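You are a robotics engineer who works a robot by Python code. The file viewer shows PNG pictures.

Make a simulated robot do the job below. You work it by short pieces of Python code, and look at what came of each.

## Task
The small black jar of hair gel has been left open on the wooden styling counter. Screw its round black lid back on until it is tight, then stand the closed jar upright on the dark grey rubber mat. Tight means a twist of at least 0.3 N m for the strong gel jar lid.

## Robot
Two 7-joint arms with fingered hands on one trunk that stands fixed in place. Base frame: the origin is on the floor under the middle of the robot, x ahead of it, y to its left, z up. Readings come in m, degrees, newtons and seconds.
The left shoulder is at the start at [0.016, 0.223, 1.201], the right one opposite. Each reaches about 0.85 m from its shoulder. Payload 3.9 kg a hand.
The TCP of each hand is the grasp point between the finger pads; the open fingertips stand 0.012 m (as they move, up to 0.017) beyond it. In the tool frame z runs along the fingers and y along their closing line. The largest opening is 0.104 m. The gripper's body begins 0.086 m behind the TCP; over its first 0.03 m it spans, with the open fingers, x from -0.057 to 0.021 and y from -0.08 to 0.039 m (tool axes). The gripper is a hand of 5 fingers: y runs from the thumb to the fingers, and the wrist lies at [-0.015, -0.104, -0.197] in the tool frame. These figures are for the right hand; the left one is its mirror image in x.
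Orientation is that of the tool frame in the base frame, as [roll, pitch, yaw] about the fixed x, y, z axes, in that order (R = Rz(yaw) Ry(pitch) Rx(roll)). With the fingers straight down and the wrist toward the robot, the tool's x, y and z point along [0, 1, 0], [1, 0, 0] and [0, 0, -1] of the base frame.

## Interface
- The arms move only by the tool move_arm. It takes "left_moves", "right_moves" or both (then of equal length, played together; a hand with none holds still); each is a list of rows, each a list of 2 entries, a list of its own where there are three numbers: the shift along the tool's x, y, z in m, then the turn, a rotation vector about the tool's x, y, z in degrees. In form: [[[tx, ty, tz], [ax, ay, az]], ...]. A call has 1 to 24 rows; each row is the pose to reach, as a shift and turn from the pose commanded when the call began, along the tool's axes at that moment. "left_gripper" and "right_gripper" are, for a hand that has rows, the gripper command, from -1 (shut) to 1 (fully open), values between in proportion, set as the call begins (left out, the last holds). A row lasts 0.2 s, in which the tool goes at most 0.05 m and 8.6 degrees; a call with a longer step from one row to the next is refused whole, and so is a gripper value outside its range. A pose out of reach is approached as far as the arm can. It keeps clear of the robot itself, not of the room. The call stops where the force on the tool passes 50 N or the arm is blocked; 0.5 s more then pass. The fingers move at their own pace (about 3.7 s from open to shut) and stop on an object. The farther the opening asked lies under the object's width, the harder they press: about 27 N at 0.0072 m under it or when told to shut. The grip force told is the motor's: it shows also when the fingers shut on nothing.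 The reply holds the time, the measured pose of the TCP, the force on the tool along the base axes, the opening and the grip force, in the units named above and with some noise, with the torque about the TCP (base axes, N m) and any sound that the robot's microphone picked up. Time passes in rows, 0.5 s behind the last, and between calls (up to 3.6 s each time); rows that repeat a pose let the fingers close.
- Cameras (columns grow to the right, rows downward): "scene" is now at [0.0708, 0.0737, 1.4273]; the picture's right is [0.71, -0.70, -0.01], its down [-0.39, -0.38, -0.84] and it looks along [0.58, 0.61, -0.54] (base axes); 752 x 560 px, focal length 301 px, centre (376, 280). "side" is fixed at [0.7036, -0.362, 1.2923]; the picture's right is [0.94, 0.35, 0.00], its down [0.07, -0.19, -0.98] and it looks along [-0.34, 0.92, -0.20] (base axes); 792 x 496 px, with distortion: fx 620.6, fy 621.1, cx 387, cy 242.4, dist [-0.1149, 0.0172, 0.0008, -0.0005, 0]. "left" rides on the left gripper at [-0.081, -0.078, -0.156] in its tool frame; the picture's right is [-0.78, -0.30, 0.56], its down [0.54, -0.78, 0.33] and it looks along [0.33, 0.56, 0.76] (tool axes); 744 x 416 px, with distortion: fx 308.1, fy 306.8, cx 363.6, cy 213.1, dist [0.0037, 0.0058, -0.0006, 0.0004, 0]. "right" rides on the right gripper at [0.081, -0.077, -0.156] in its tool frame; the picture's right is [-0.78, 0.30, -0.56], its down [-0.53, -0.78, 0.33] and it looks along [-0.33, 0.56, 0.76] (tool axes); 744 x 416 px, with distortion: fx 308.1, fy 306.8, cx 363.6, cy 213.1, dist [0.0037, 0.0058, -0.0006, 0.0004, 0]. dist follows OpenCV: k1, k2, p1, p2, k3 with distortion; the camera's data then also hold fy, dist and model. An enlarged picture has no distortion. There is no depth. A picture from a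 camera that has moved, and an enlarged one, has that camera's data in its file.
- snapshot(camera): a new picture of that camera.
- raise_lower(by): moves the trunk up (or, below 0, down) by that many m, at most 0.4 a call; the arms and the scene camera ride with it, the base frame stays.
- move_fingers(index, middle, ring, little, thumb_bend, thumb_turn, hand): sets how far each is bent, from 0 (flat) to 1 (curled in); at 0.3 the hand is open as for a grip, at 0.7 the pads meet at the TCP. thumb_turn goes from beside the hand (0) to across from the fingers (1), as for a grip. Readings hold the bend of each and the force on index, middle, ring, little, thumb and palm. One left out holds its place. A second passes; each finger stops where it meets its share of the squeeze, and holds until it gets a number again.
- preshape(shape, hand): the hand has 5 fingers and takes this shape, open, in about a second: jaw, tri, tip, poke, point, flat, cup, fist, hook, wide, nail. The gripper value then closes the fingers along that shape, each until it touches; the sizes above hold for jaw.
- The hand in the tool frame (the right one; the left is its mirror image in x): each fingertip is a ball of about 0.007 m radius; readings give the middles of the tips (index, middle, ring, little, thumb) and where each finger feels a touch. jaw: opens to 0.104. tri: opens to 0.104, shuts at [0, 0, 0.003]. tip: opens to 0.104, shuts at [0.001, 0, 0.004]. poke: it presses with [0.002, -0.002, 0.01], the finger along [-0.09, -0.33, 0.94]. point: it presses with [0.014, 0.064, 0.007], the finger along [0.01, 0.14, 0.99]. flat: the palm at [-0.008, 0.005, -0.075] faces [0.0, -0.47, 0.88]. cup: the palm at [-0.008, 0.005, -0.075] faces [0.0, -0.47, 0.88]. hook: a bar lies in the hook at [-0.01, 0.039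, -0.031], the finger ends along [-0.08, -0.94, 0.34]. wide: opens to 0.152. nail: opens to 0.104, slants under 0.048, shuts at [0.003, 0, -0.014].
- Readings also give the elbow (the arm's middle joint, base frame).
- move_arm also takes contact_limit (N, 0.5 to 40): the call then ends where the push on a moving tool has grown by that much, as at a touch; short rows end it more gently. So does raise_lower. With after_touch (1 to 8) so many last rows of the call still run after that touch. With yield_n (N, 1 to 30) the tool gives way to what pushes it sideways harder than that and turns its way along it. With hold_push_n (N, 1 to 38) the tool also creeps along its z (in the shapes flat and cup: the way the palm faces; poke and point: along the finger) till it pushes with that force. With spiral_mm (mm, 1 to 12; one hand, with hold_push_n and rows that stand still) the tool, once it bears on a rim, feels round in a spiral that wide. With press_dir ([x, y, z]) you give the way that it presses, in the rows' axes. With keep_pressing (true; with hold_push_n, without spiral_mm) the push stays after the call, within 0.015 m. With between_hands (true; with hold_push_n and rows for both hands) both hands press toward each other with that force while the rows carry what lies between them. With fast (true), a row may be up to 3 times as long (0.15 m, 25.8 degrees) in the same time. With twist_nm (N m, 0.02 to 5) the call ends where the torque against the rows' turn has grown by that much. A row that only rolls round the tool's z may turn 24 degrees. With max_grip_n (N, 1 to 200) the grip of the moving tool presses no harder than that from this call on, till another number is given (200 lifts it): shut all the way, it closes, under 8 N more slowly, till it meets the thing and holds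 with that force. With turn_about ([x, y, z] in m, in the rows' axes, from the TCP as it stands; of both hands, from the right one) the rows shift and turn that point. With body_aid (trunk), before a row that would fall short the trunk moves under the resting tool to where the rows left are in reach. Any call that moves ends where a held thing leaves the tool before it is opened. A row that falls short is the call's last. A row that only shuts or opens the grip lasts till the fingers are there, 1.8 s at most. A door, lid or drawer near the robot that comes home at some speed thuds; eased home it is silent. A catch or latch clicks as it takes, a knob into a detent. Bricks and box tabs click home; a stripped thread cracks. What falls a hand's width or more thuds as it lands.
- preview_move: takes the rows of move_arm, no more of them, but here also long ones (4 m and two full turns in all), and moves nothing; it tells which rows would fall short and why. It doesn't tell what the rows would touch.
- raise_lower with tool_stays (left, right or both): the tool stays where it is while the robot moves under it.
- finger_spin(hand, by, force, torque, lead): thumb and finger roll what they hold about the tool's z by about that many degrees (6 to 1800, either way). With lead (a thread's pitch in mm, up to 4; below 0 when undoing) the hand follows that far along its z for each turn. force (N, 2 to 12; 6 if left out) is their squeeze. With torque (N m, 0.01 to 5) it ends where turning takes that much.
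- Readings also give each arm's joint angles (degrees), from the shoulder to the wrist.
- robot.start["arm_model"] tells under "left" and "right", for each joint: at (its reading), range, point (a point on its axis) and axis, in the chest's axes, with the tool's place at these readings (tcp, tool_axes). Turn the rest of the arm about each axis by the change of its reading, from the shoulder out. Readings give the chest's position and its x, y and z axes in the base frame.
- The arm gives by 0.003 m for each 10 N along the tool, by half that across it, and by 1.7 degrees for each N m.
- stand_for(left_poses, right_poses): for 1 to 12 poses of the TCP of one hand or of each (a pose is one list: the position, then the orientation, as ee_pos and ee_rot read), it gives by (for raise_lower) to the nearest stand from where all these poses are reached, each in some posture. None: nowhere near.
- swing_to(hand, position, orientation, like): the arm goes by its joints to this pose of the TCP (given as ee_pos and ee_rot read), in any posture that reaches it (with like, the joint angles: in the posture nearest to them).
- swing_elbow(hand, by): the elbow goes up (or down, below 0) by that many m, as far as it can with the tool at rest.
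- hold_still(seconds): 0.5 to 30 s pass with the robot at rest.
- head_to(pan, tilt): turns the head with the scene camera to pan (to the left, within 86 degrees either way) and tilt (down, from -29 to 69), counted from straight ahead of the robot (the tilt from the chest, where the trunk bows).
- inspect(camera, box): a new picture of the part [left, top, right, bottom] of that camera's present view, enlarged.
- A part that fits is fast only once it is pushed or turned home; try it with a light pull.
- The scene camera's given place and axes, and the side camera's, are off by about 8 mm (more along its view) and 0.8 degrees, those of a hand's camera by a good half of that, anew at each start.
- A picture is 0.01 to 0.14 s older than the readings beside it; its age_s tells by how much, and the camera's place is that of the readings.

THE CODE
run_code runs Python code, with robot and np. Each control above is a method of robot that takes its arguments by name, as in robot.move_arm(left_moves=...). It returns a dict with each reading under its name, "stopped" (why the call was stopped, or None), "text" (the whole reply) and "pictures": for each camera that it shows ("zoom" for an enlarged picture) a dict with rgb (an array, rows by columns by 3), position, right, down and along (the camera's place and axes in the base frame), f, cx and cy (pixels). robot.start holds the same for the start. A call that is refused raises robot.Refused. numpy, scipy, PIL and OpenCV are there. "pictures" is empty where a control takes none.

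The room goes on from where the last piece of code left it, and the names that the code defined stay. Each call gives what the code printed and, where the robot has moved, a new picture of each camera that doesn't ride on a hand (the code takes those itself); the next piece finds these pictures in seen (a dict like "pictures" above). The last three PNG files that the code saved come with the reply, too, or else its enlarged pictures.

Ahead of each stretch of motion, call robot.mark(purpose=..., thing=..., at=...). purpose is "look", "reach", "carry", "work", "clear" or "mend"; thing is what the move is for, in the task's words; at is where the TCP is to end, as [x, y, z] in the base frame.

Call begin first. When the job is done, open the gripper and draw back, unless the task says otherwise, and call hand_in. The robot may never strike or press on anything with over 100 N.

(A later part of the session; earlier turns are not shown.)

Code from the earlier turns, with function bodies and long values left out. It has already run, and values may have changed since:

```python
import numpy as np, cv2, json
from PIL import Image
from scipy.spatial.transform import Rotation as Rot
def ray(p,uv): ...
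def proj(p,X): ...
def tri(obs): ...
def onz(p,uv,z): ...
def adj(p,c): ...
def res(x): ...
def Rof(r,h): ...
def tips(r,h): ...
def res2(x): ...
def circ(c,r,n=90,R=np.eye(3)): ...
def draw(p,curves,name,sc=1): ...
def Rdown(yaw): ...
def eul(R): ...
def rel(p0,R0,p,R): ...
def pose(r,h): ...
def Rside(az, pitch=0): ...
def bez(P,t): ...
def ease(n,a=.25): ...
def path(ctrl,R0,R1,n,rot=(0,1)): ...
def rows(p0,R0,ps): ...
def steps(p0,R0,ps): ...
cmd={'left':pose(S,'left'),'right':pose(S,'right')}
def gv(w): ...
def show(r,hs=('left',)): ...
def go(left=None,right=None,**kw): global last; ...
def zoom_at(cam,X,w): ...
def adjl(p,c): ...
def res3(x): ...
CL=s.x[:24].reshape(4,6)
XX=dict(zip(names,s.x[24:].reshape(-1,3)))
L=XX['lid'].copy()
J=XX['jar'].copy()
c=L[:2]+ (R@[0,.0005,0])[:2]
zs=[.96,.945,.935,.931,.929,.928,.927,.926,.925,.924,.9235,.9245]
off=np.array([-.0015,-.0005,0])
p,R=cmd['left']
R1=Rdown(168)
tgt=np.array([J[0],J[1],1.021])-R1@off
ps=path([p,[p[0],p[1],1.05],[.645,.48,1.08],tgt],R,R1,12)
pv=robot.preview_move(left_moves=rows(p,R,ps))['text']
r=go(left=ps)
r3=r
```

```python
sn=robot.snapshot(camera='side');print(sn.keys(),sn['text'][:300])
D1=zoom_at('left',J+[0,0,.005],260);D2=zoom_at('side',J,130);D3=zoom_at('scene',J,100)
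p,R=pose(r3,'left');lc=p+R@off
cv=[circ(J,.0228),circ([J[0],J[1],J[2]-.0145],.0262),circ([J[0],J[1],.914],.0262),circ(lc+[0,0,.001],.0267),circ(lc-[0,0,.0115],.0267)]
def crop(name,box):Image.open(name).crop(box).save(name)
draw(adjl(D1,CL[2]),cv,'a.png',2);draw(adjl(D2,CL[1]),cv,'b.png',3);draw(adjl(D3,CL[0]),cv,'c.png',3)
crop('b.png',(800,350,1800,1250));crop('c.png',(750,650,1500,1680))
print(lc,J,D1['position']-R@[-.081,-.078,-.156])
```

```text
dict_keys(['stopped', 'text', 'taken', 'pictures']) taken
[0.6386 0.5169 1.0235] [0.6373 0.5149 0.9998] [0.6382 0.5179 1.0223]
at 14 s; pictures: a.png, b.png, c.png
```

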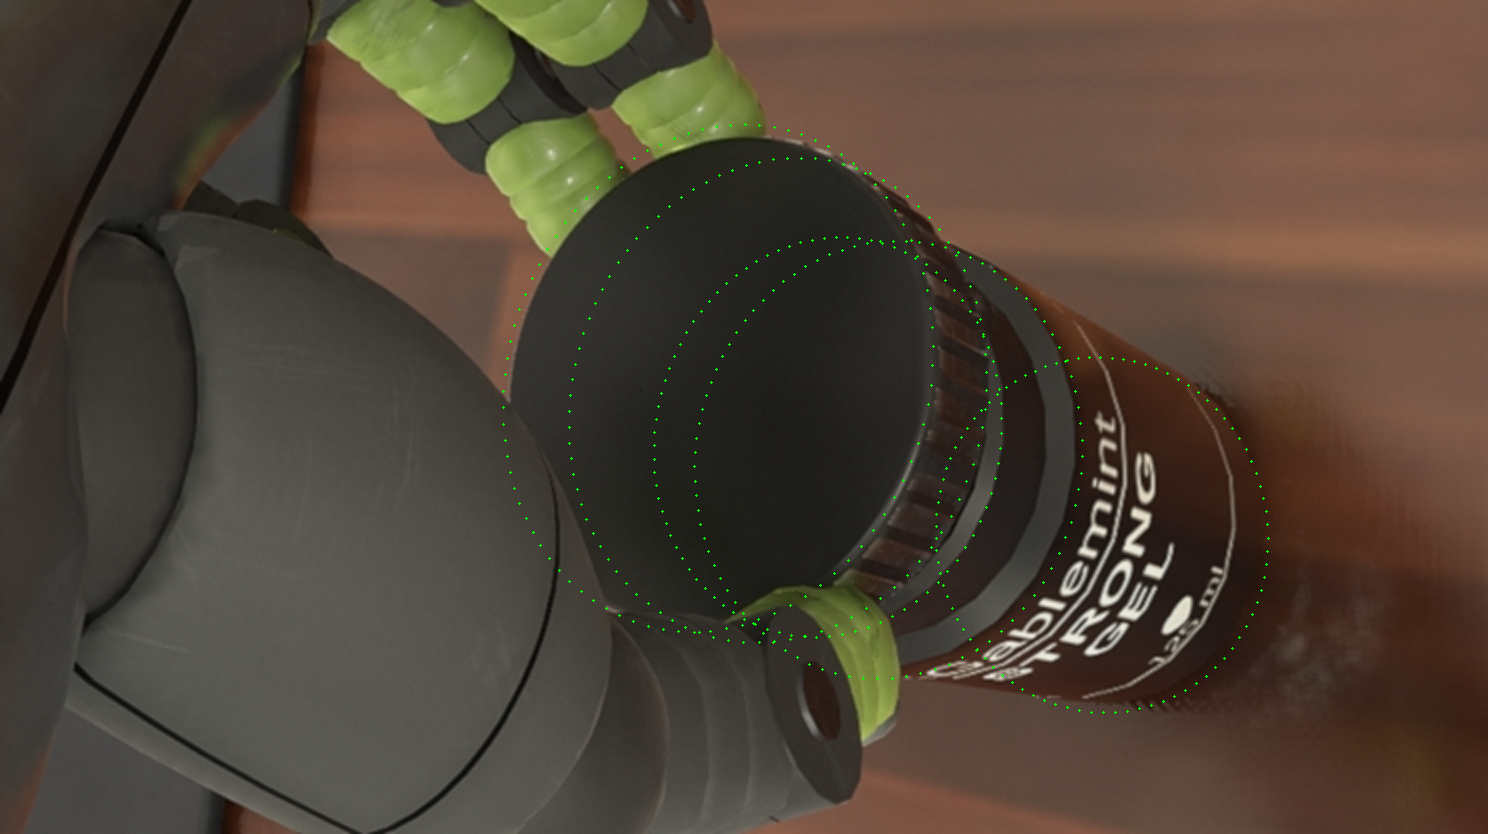

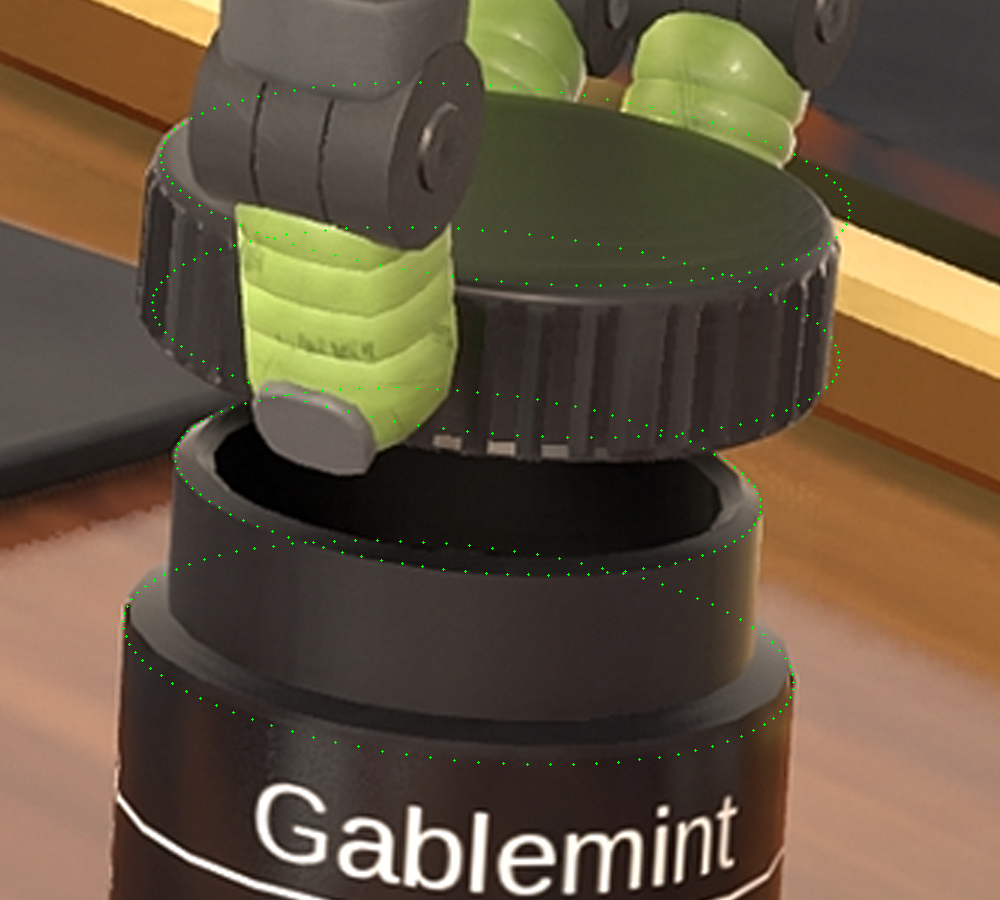

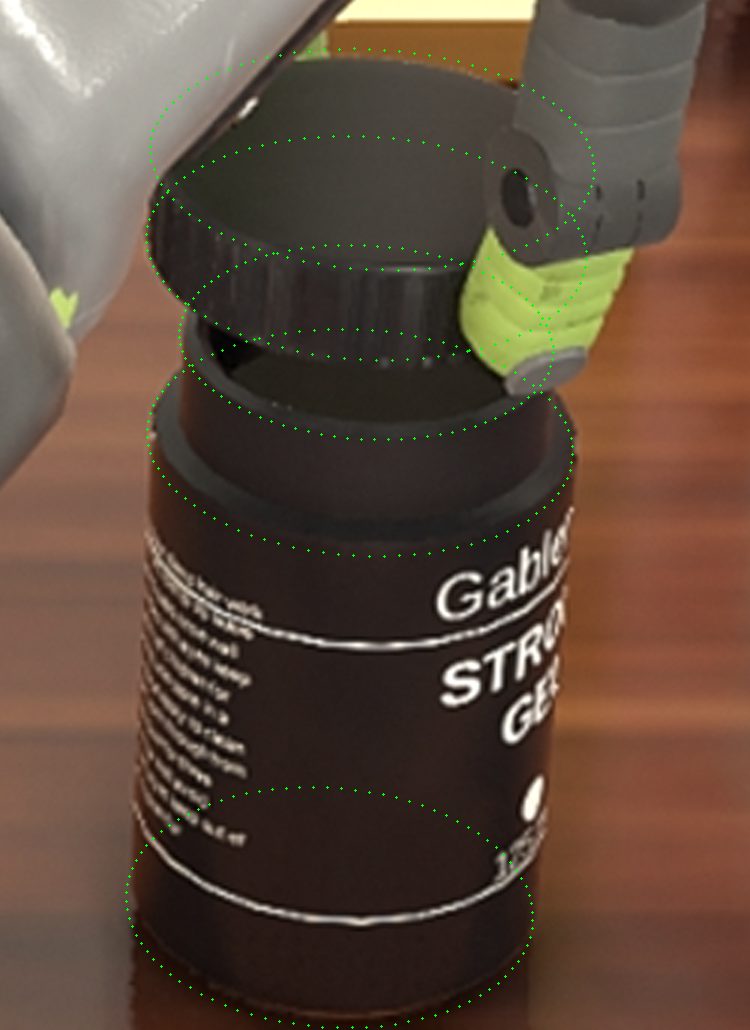

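```python
p,R=cmd['left'];c=p[:2]+[-.0002,-.0005]
zs=[1.017,1.014,1.012,1.0105,1.009,1.008,1.007,1.006,1.005,1.004,1.003,1.002,1.001,1.000,.999]
r=go(left=[(np.array([c[0],c[1],z]),R) for z in zs],contact_limit=3);show(r);r4=r
def looks(X=None,w=(300,150,100)):
    X=J+[0,0,-.025] if X is None else X
    return zoom_at('left',X,w[0]),zoom_at('side',X,w[1]),zoom_at('scene',X,w[2])
E=looks()
```

```text
stopped: stopped in row 15 (left hand): the force on the tool changed by as much as was asked; the commanded pose now lies on the row's line, as far along as the tool got t 17.6
   left_ee_pos: [0.6358, 0.5155, 1.0045]
   left_ee_rot: [179.6, 0.1, 168.1]
   left_contact_force: [0.2, 0.4, 0.9]
   left_moment: [0.01, 0.0, 0.02]
   left_finger_gap: 0.0431
   left_grip_force: 18.2
   left_shape: tri
   left_bend: [0.53, 0.54, 1.0, 1.0, 0.55, 1.0]
   left_finger forces: [9.7, 9.0, 0.0, 0.0, 17.4, 0.0]
   left_fingertips: [[-0.0076, 0.0293, 0.0038], [0.0087, 0.0277, 0.0039], [0.0251, -0.0044, -0.0655], [0.0375, -0.0058, -0.0717], [-0.0003, -0.0323, 0.0035]]
   left_touch: [[-0.0073, 0.025, 0.0033], [0.0067, 0.0236, 0.003], -, -, [-0.0015, -0.0273, 0.0018]]
   left_joint angles: [78.5, 30.7, -43.7, 35.9, 14.9, -90.4, 70.3]
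   left_elbow: [0.3019, 0.3763, 1.1491]
   left joints allow a turn about the tool's z of: [100.0, -10.0]
   trunk travel left (down, up): [-0.315, 0.076]
   chest position: [-0.0208, 0.003, 1.2004]
   stopped in row 15 (left hand): the force on the tool changed by as much as was asked; the commanded pose now lies on the row's line, as far along as the tool got
at 18 s; pictures: scene, side, 127_zoom.png, 129_zoom.png, 131_zoom.png
```

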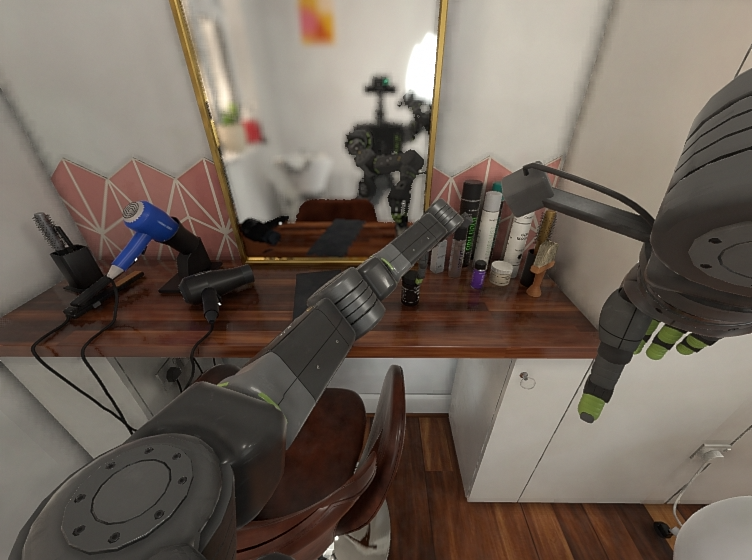

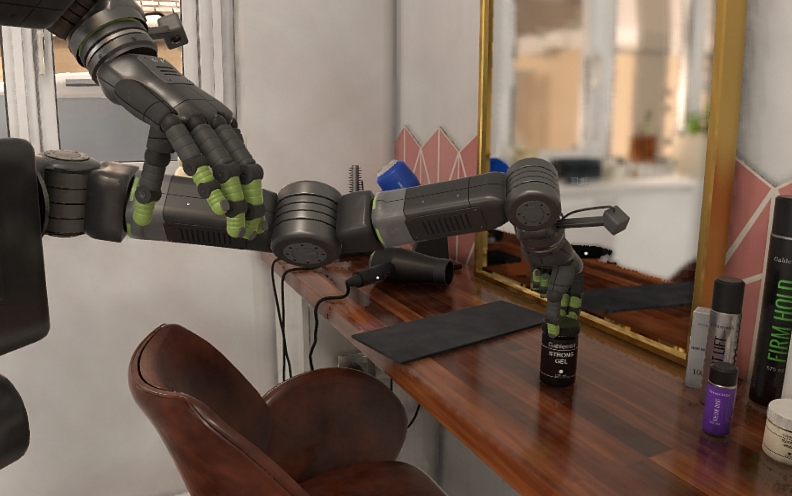

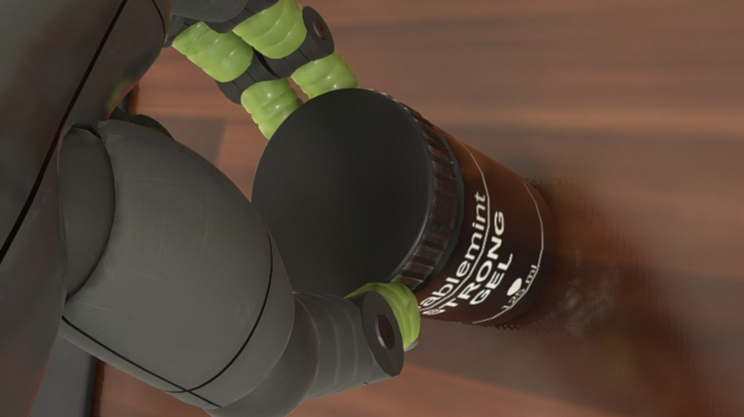

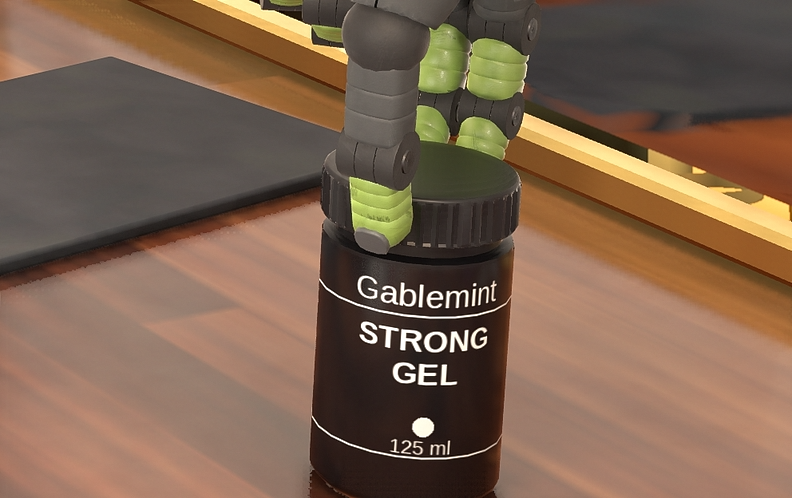

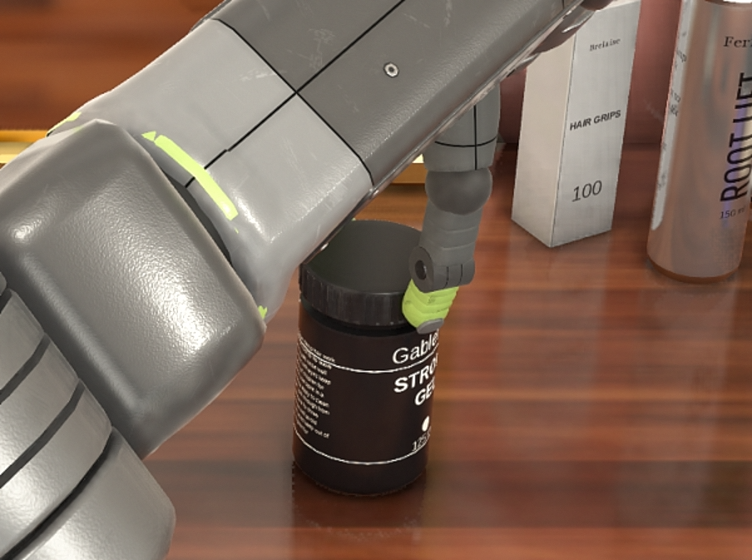

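```python
robot.mark(purpose='work',thing='round black lid',at=[.637,.515,1.003])
def twist(deg,n,**kw):
    r=robot.move_arm(left_moves=[[[0,0,0],[0,0,deg*(i+1)/n]] for i in range(n)],**kw)
    cmd['left']=pose(r,'left');global last;last=r;return r
r=twist(96,12,hold_push_n=7,twist_nm=.25,turn_about=[-.0012,-.0005,0]);show(r);r5=r
E=looks()
```

```text
stopped: None t 20.5
   left_ee_pos: [0.6384, 0.5147, 1.0025]
   left_ee_rot: [179.6, -0.3, 72.4]
   left_contact_force: [0.0, 0.9, 5.8]
   left_moment: [-0.02, 0.03, 0.04]
   left_finger_gap: 0.0431
   left_grip_force: 17.4
   left_shape: tri
   left_bend: [0.54, 0.54, 1.0, 1.0, 0.55, 1.0]
   left_finger forces: [10.0, 8.9, 0.1, 0.0, 18.1, 0.1]
   left_fingertips: [[-0.0085, 0.0293, 0.0047], [0.0087, 0.0277, 0.0039], [0.0251, -0.0044, -0.0655], [0.0375, -0.0058, -0.0717], [-0.0003, -0.0323, 0.0035]]
   left_touch: [[-0.0079, 0.0239, 0.0029], [0.0061, 0.0243, 0.0025], -, -, [-0.0008, -0.0274, 0.0015]]
   left_joint angles: [78.7, 39.6, -30.2, 25.6, 63.4, -72.4, -43.8]
   left_elbow: [0.2709, 0.4234, 1.1623]
   left joints allow a turn about the tool's z of: [0.0, -100.0]
   trunk travel left (down, up): [-0.315, 0.076]
   chest position: [-0.0227, 0.0016, 1.2013]
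at 20 s; pictures: scene, side, 135_zoom.png, 137_zoom.png, 139_zoom.png
```

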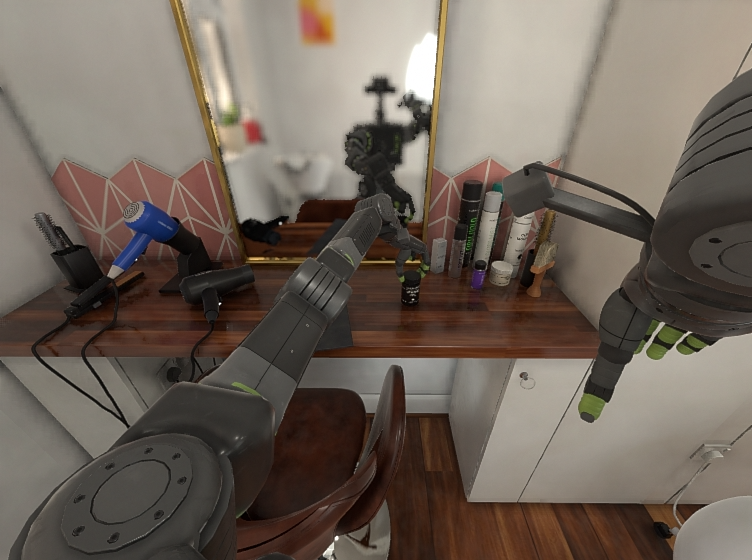

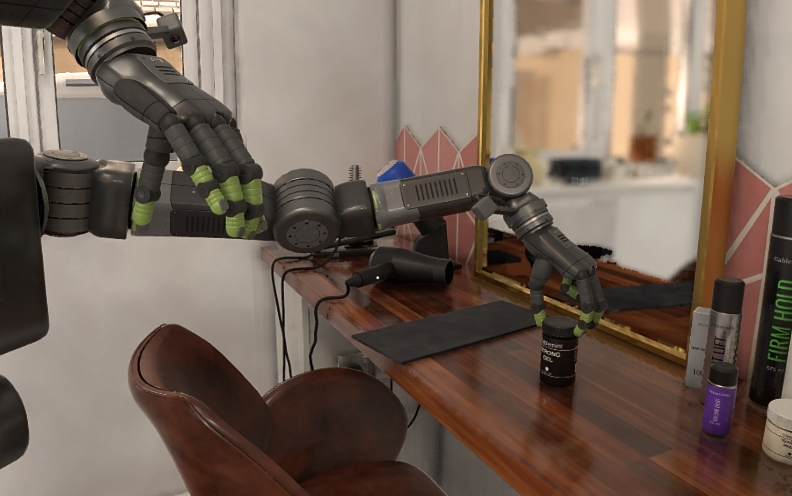

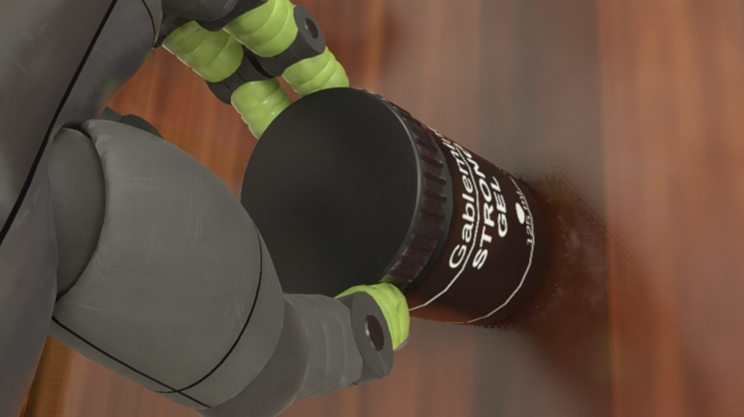

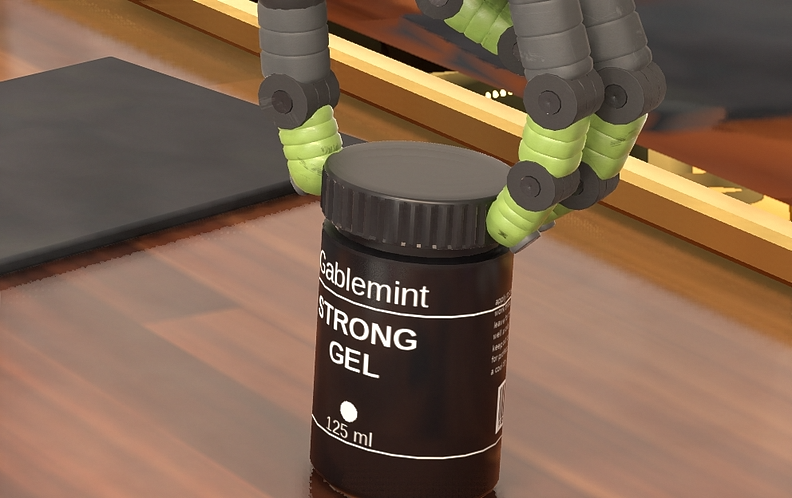

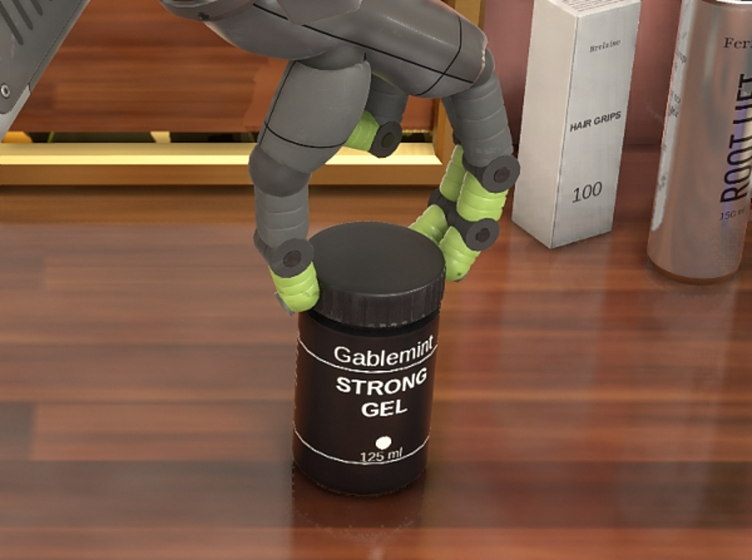

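```python
def regrip(deg,n,dz,grip=22,shift=(0,0)):
    mv=[[[0,0,0],[0,0,0]]]+[[[shift[0]*(i+1)/n,shift[1]*(i+1)/n,dz*(i+1)/n],[0,0,-deg*(i+1)/n]] for i in range(n)]
    r=robot.move_arm(left_moves=mv,left_gripper=gv(.064));cmd['left']=pose(r,'left');return r
o=np.array([-.0012,-.0005,0]);sh=o-Rot.from_euler('z',-96,degrees=True).apply(o)
try: r=regrip(96,7,-.002,shift=sh[:2].tolist())
except robot.Refused as e:
    print('refused',e); r=regrip(96,12,-.002,shift=sh[:2].tolist())
show(r)
E=looks()
```

```text
stopped: None t 24.6
   left_ee_pos: [0.637, 0.5161, 1.0007]
   left_ee_rot: [180.0, 0.0, 168.3]
   left_contact_force: [-0.4, 0.4, 0.0]
   left_moment: [0.0, -0.02, -0.01]
   left_finger_gap: 0.0638
   left_grip_force: 0.0
   left_shape: tri
   left_bend: [0.45, 0.46, 0.95, 0.96, 0.45, 1.0]
   left_finger forces: [0.0, 0.0, 0.0, 0.0, 0.0, 0.0]
   left_fingertips: [[-0.0084, 0.0397, 0.0038], [0.0091, 0.0385, 0.0045], [0.0254, -0.007, -0.0567], [0.0363, -0.0091, -0.0619], [-0.0002, -0.0411, 0.003]]
   left_joint angles: [77.7, 29.7, -39.8, 35.1, 11.4, -90.3, 69.2]
   left_elbow: [0.3005, 0.3763, 1.147]
   left joints allow a turn about the tool's z of: [100.0, -10.0]
   trunk travel left (down, up): [-0.315, 0.076]
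   chest position: [-0.022, 0.002, 1.201]
at 25 s; pictures: scene, side, 143_zoom.png, 145_zoom.png, 147_zoom.png
```

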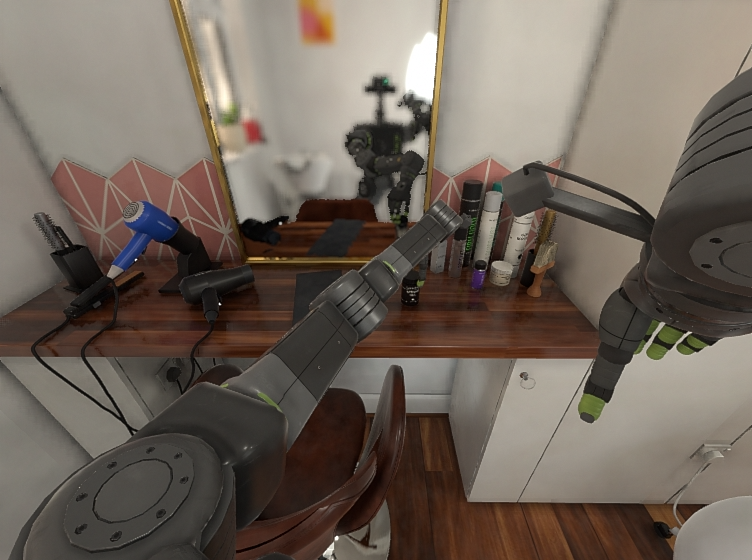

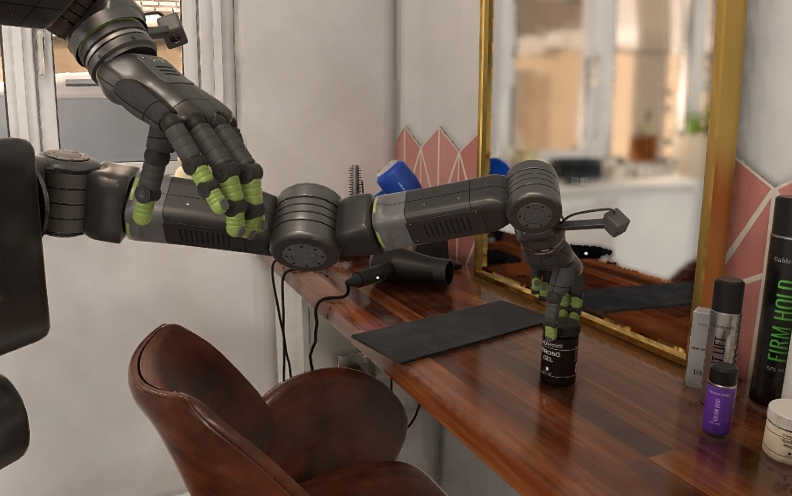

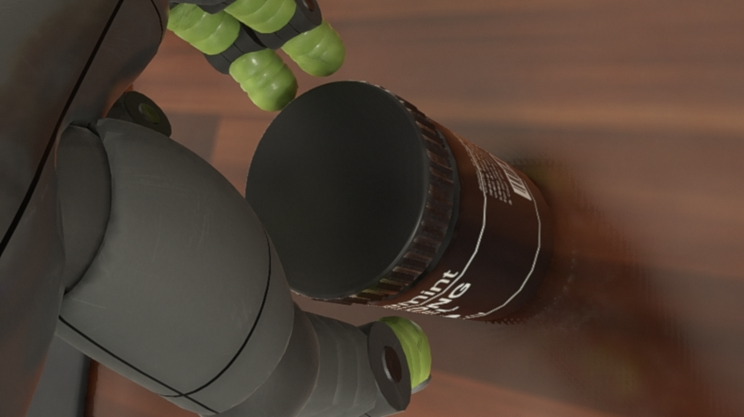

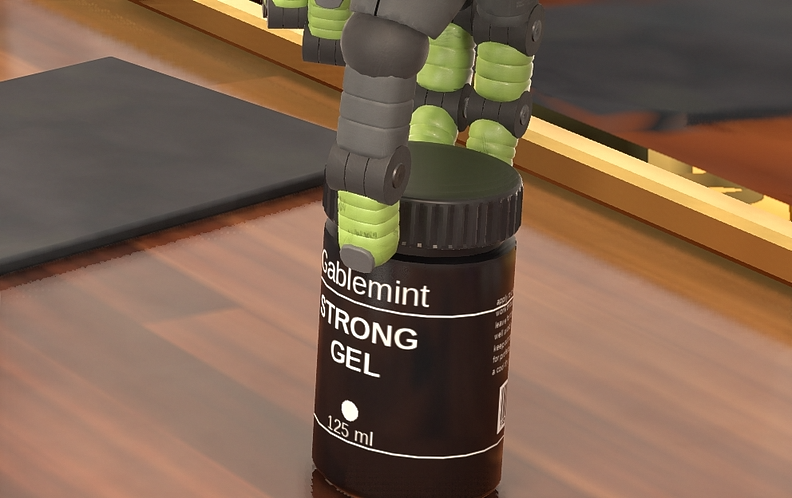

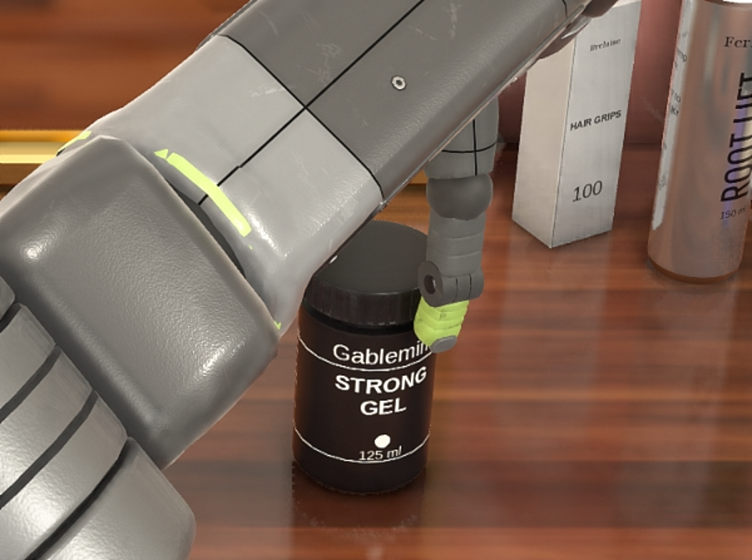

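```python
r=robot.move_arm(left_moves=[[[0,0,-.0015],[0,0,0]]]*2,left_gripper=-1,max_grip_n=22);show(r)
def twist2(deg,n,pre=3,**kw):
    r=robot.move_arm(left_moves=[[[0,0,0],[0,0,0]]]*pre+[[[0,0,0],[0,0,deg*(i+1)/n]] for i in range(n)],**kw)
    cmd['left']=pose(r,'left');global last;last=r;return r
if r['left_grip_force']>10:
    r=twist2(96,12,hold_push_n=13,twist_nm=.3,turn_about=[-.0012,-.0005,0]);show(r);r6=r
E=looks()
```

```text
stopped: None t 25.5
   left_ee_pos: [0.637, 0.5163, 1.002]
   left_ee_rot: [179.8, -0.1, 168.3]
   left_contact_force: [0.7, -0.2, 0.4]
   left_moment: [-0.01, -0.02, -0.01]
   left_finger_gap: 0.0484
   left_grip_force: 8.2
   left_shape: tri
   left_bend: [0.52, 0.53, 0.95, 0.96, 0.5, 1.0]
   left_finger forces: [0.6, 1.2, 0.0, 0.0, 1.3, 0.0]
   left_fingertips: [[-0.009, 0.0291, 0.004], [0.0089, 0.029, 0.0033], [0.0254, -0.007, -0.0567], [0.0363, -0.0091, -0.0619], [-0.0003, -0.0345, 0.0035]]
   left_touch: [[-0.008, 0.024, 0.0039], [0.0059, 0.0228, 0.0045], -, -, [0.0005, -0.0283, 0.002]]
   left_joint angles: [78.1, 29.5, -39.9, 34.4, 11.3, -90.0, 69.0]
   left_elbow: [0.3026, 0.3756, 1.1521]
   left joints allow a turn about the tool's z of: [100.0, -10.0]
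   trunk travel left (down, up): [-0.315, 0.076]
   chest position: [-0.0219, 0.0019, 1.201]
at 26 s; pictures: scene, side, 151_zoom.png, 153_zoom.png, 155_zoom.png
```

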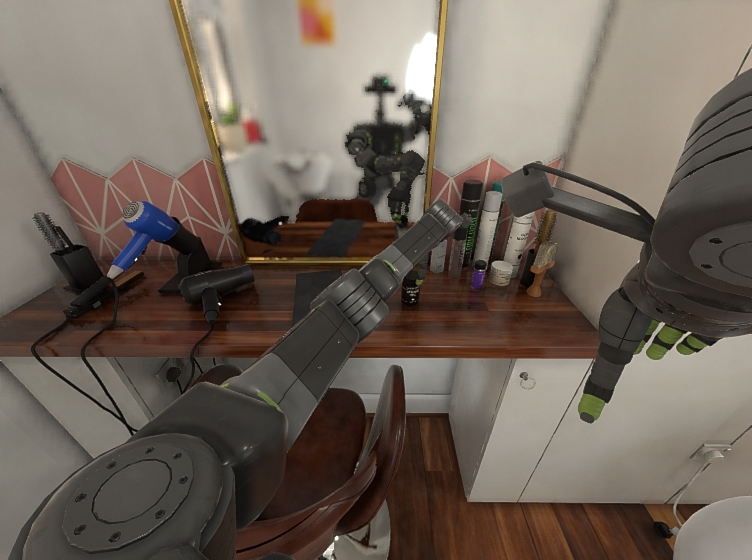

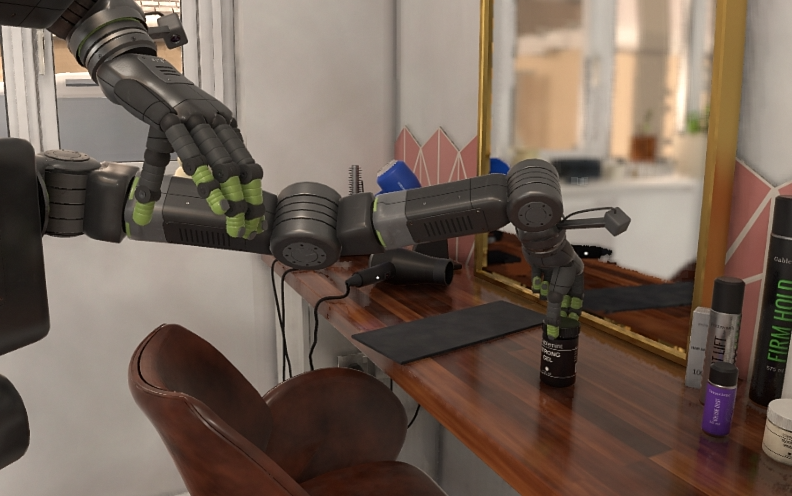

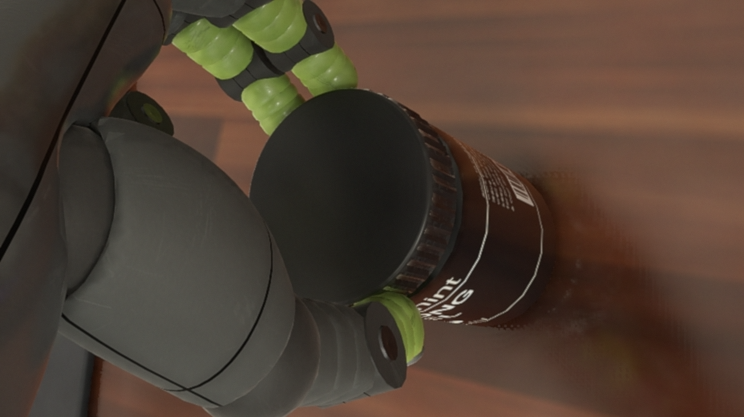

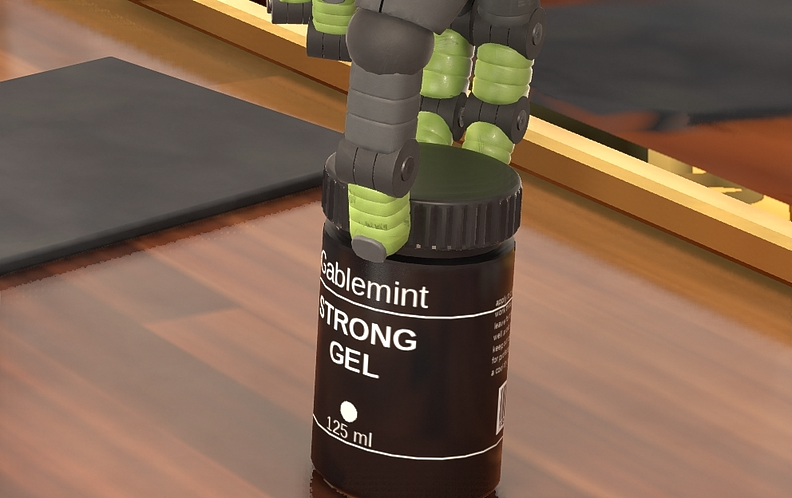

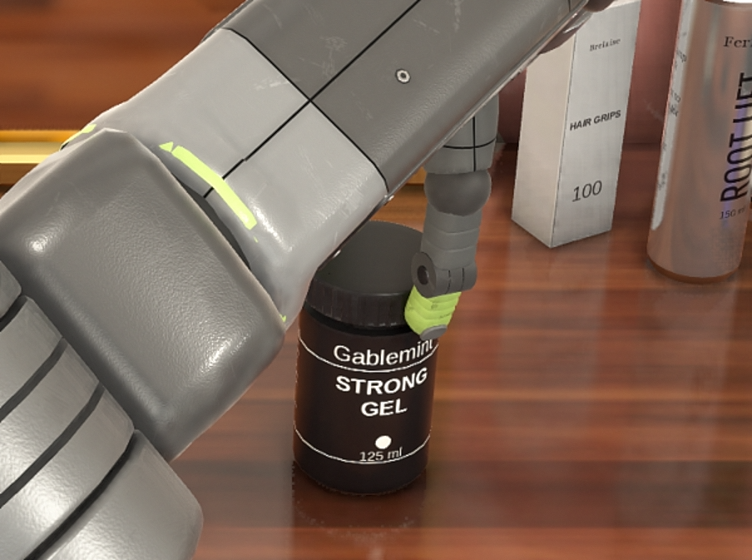

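```python
r=twist2(96,12,pre=4,hold_push_n=13,twist_nm=.3,turn_about=[-.0012,-.0005,0]);show(r);r6=r
E=looks()
```

```text
stopped: None t 29.6
   left_ee_pos: [0.6399, 0.5158, 0.9983]
   left_ee_rot: [179.5, -0.1, 72.2]
   left_contact_force: [-2.0, -0.4, 12.6]
   left_moment: [0.01, 0.02, 0.01]
   left_finger_gap: 0.0423
   left_grip_force: 21.7
   left_shape: tri
   left_bend: [0.53, 0.55, 1.0, 1.0, 0.55, 1.0]
   left_finger forces: [11.1, 11.0, 0.1, 0.1, 22.2, 0.0]
   left_fingertips: [[-0.0092, 0.0292, 0.004], [0.0089, 0.0269, 0.0044], [0.0242, -0.0038, -0.0653], [0.0375, -0.005, -0.0716], [0.0009, -0.0317, 0.0031]]
   left_touch: [[-0.0075, 0.0249, 0.0034], [0.0066, 0.0227, 0.0039], -, -, [-0.0002, -0.0268, 0.0031]]
   left_joint angles: [79.5, 38.1, -27.0, 22.3, 60.6, -72.2, -46.2]
   left_elbow: [0.2788, 0.4202, 1.163]
   left joints allow a turn about the tool's z of: [0.0, -100.0]
   trunk travel left (down, up): [-0.315, 0.076]
   chest position: [-0.0228, 0.0005, 1.2013]
at 30 s; pictures: scene, side, 159_zoom.png, 161_zoom.png, 163_zoom.png
```

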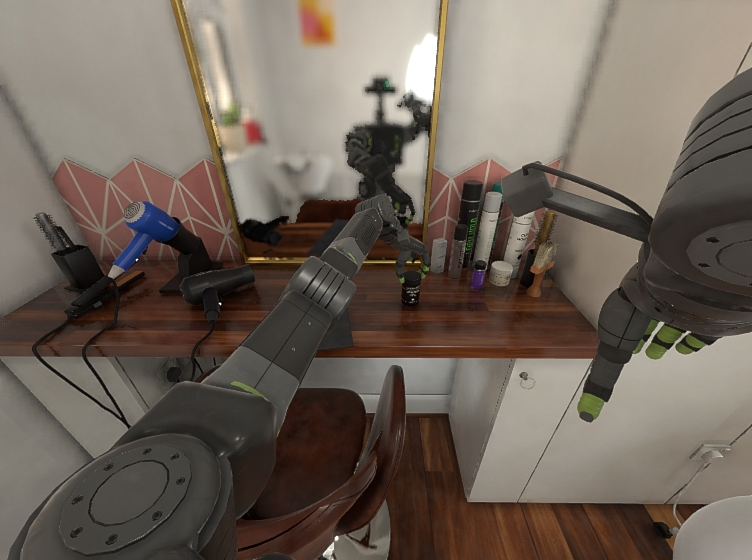

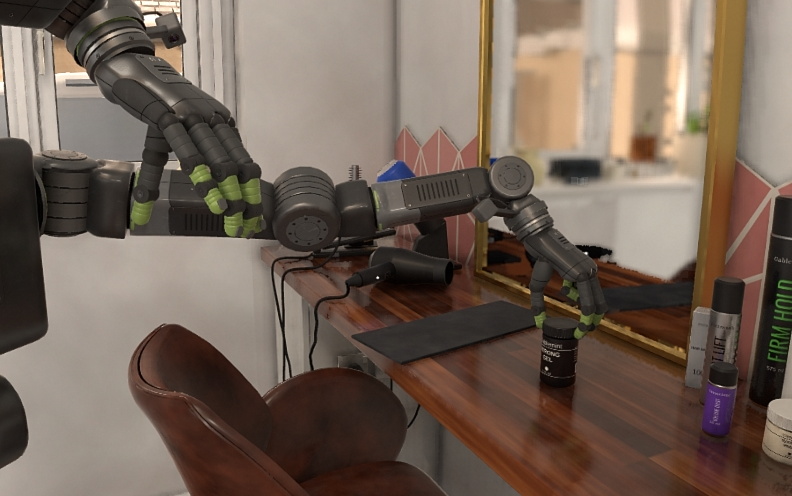

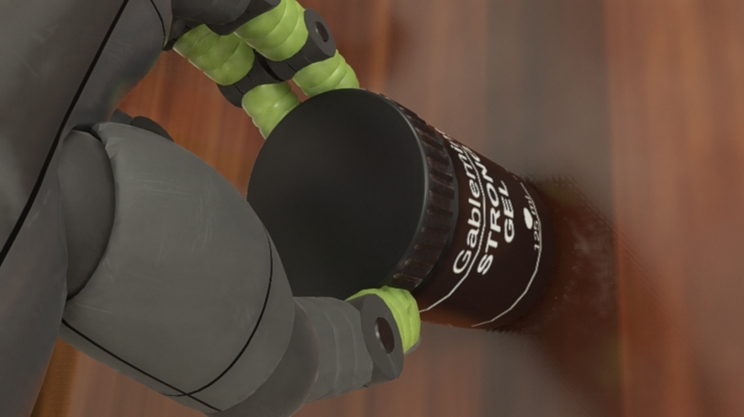

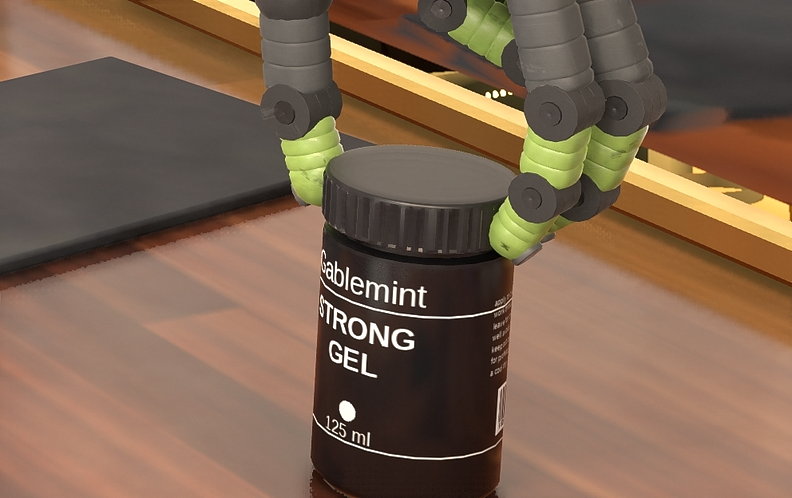

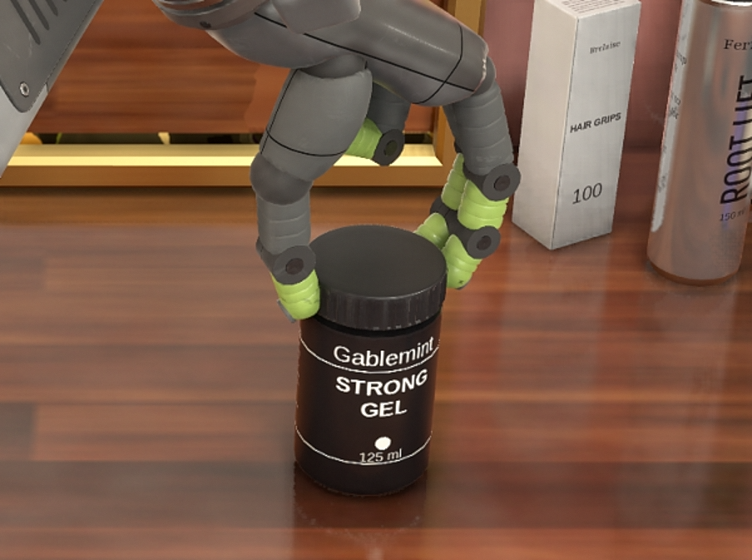

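```python
def regrip(deg,n,dz0,dz1,shift):
    mv=[[[0,0,dz0*min(1,(i+1)/2)],[0,0,0]] for i in range(4)]+[[[shift[0]*(i+1)/n,shift[1]*(i+1)/n,dz0+dz1*(i+1)/n],[0,0,-deg*(i+1)/n]] for i in range(n)]
    r=robot.move_arm(left_moves=mv,left_gripper=gv(.064));cmd['left']=pose(r,'left');return r
r=regrip(96,7,-.005,-.003,(sh[:2]+[-.001,-.0007]).tolist());show(r)
p,R=pose(r,'left');d=R.T@(np.array([.6365,.5158,1.002])-p);print(d)
assert np.linalg.norm(d)<.006
d[:2]*=.5
r=robot.move_arm(left_moves=[[d.tolist(),[0,0,0]]]*3,left_gripper=-1);print(r['left_ee_pos'],r['left_grip_force'],r['left_finger forces'])
r=twist2(96,12,pre=4,hold_push_n=13,twist_nm=.3,turn_about=[-.0008,-.0005,0]);show(r);r7=r
E=looks()
```

```text
stopped: None t 32.4
   left_ee_pos: [0.6365, 0.5156, 0.9997]
   left_ee_rot: [179.5, 0.0, 168.1]
   left_contact_force: [0.6, -0.3, -0.4]
   left_moment: [0.0, 0.01, 0.04]
   left_finger_gap: 0.0633
   left_grip_force: 0.1
   left_shape: tri
   left_bend: [0.45, 0.45, 0.95, 0.96, 0.46, 0.99]
   left_finger forces: [0.0, 0.0, 0.0, 0.1, 0.1, 0.0]
   left_fingertips: [[-0.0085, 0.0385, 0.0042], [0.0083, 0.0393, 0.0039], [0.0254, -0.0071, -0.0553], [0.0358, -0.0087, -0.0626], [0.0001, -0.0397, 0.0034]]
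   left_joint angles: [76.3, 29.3, -36.3, 36.4, 8.3, -90.7, 68.3]
   left_elbow: [0.3028, 0.3711, 1.1411]
   left joints allow a turn about the tool's z of: [100.0, -10.0]
   trunk travel left (down, up): [-0.315, 0.076]
   chest position: [-0.0221, 0.0009, 1.2007]
[ 0.      0.0002 -0.0023]
[0.6356, 0.5176, 1.0017] 19.5 [0.6, 1.3, 0.1, 0.1, 1.7, 0.0]
stopped: None t 37.3
   left_ee_pos: [0.6373, 0.5166, 0.9979]
   left_ee_rot: [179.5, -0.3, 72.3]
   left_contact_force: [1.2, 0.5, 12.2]
   left_moment: [-0.02, 0.03, 0.08]
   left_finger_gap: 0.0423
   left_grip_force: 21.9
   left_shape: tri
   left_bend: [0.53, 0.54, 1.0, 1.0, 0.55, 1.0]
   left_finger forces: [12.4, 11.1, 0.0, 0.0, 22.2, 0.1]
   left_fingertips: [[-0.0091, 0.0286, 0.0042], [0.0091, 0.0277, 0.0029], [0.0241, -0.0051, -0.0642], [0.037, -0.0057, -0.0701], [-0.0012, -0.031, 0.0031]]
   left_touch: [[-0.0083, 0.0253, 0.004], [0.0057, 0.0236, 0.0032], -, -, [0.0006, -0.027, 0.003]]
   left_joint angles: [77.6, 38.4, -24.1, 25.2, 58.4, -73.0, -45.1]
   left_elbow: [0.2743, 0.4173, 1.1552]
   left joints allow a turn about the tool's z of: [0.0, -100.0]
   trunk travel left (down, up): [-0.315, 0.076]
   chest position: [-0.0227, 0.0007, 1.1999]
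at 37 s; pictures: scene, side, 169_zoom.png, 171_zoom.png, 173_zoom.png
```

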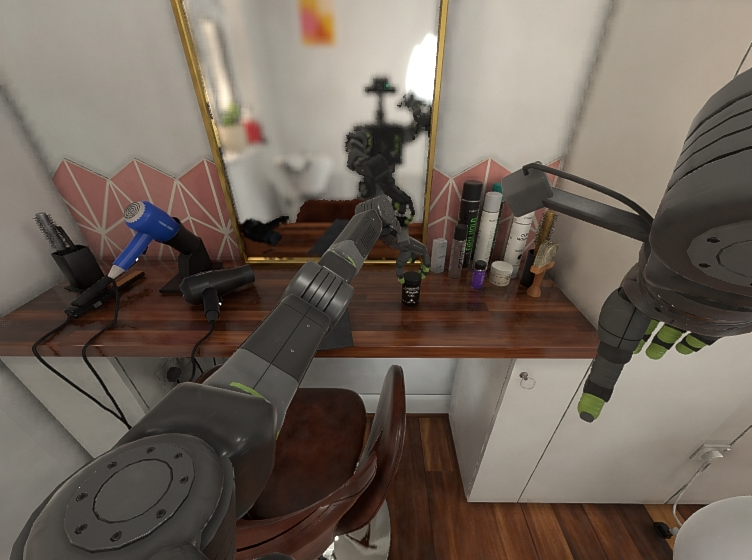

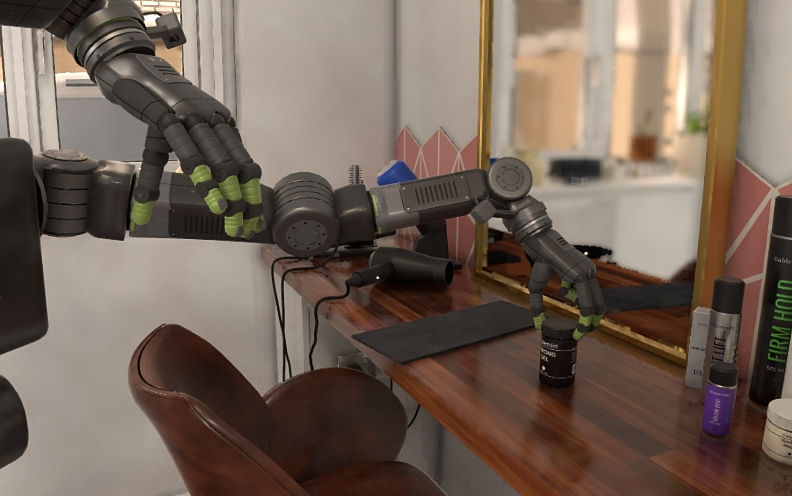

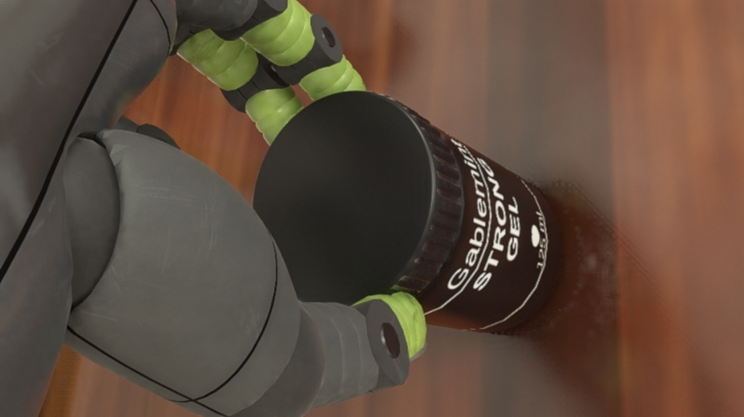

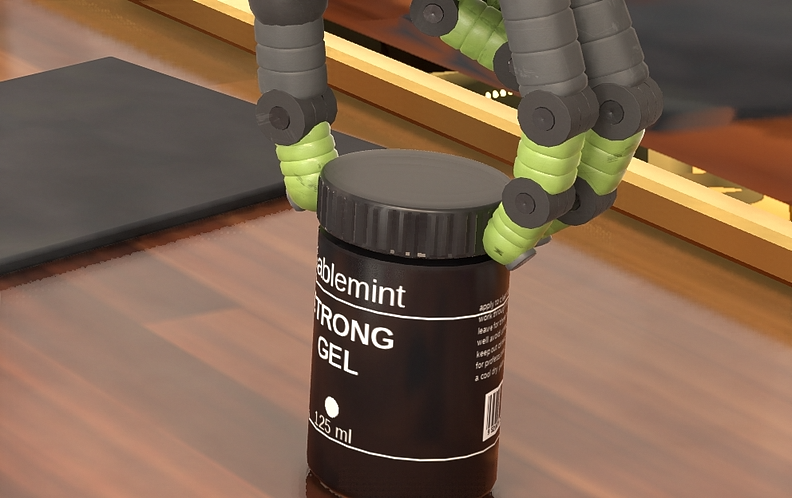

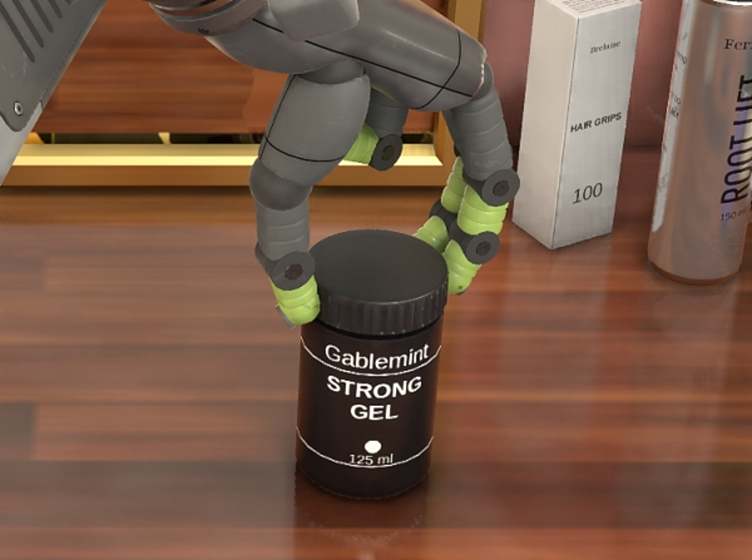

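```python
pl,Rl=pose(r7,'left');pr,Rr=pose(r7,'right');print(pr,r7['right_ee_rot'])
def plan(H,az,yaw,pl,Rl,n=22,nl=15,back=0.):
    H=np.array(H);Rs=Rside(az);G=H+[0,0,-.047]+Rdown(yaw)@np.array([-.001,-.0005,0])-Rs[:,2]*(.002+back)
    lp=path([pl,pl+[0,0,.04],H+[.04,.09,0],H],Rl,Rdown(yaw),nl);lp+= [lp[-1]]*(n-nl)
    rp=path([pr,G-Rs[:,2]*.2+[0,0,.02],G-Rs[:,2]*.12,G],Rr,Rs,n,rot=(0,.8))
    return lp,rp
for H,az,yaw in [([.51,.33,1.11],95,135),([.52,.35,1.10],95,135),([.52,.35,1.10],100,135),([.51,.33,1.11],100,135),([.51,.33,1.11],105,135),([.51,.33,1.11],90,135)]:
    lp,rp=plan(H,az,yaw,pl,Rl)
    print(H,az,steps(pl,Rl,lp),steps(pr,Rr,rp))
    print('   ',[l[:220] for l in robot.preview_move(left_moves=rows(pl,Rl,lp),right_moves=rows(pr,Rr,rp))['text'].split('\n') if 'fingertips' not in l])
```

```text
[0.3646 0.0597 1.2111] [-179.9, 0.0, 90.0]
[0.51, 0.33, 1.11] 95 (np.float64(0.023529588402673263), np.float64(5.57366613953043)) (np.float64(0.022990509911243122), np.float64(6.826113606824637))
    ['every row is in reach']
[0.52, 0.35, 1.1] 95 (np.float64(0.021457292236312243), np.float64(5.57366613953043)) (np.float64(0.024338954222858346), np.float64(6.826113606824637))
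    ['every row is in reach']
[0.52, 0.35, 1.1] 100 (np.float64(0.021457292236312243), np.float64(5.57366613953043)) (np.float64(0.02474586142466002), np.float64(6.850499266968231))
    ['every row is in reach']
[0.51, 0.33, 1.11] 100 (np.float64(0.023529588402673263), np.float64(5.57366613953043)) (np.float64(0.023411877266070677), np.float64(6.850499266968231))
    ['every row is in reach']
[0.51, 0.33, 1.11] 105 (np.float64(0.023529588402673263), np.float64(5.57366613953043)) (np.float64(0.023855795707009495), np.float64(6.891159072316914))
    ['every row is in reach']
[0.51, 0.33, 1.11] 90 (np.float64(0.023529588402673263), np.float64(5.57366613953043)) (np.float64(0.022599807800041855), np.float64(6.818185123728836))
    ["right hand would fall short: row 20, 21, 22 (row 20: the arm would meet the robot's body; short by 0.005 m and 0.0 degrees; another posture of the arm reaches the last pose; with body_aid the robot looks for a place from"]
at 37 s; pictures: scene, side
```

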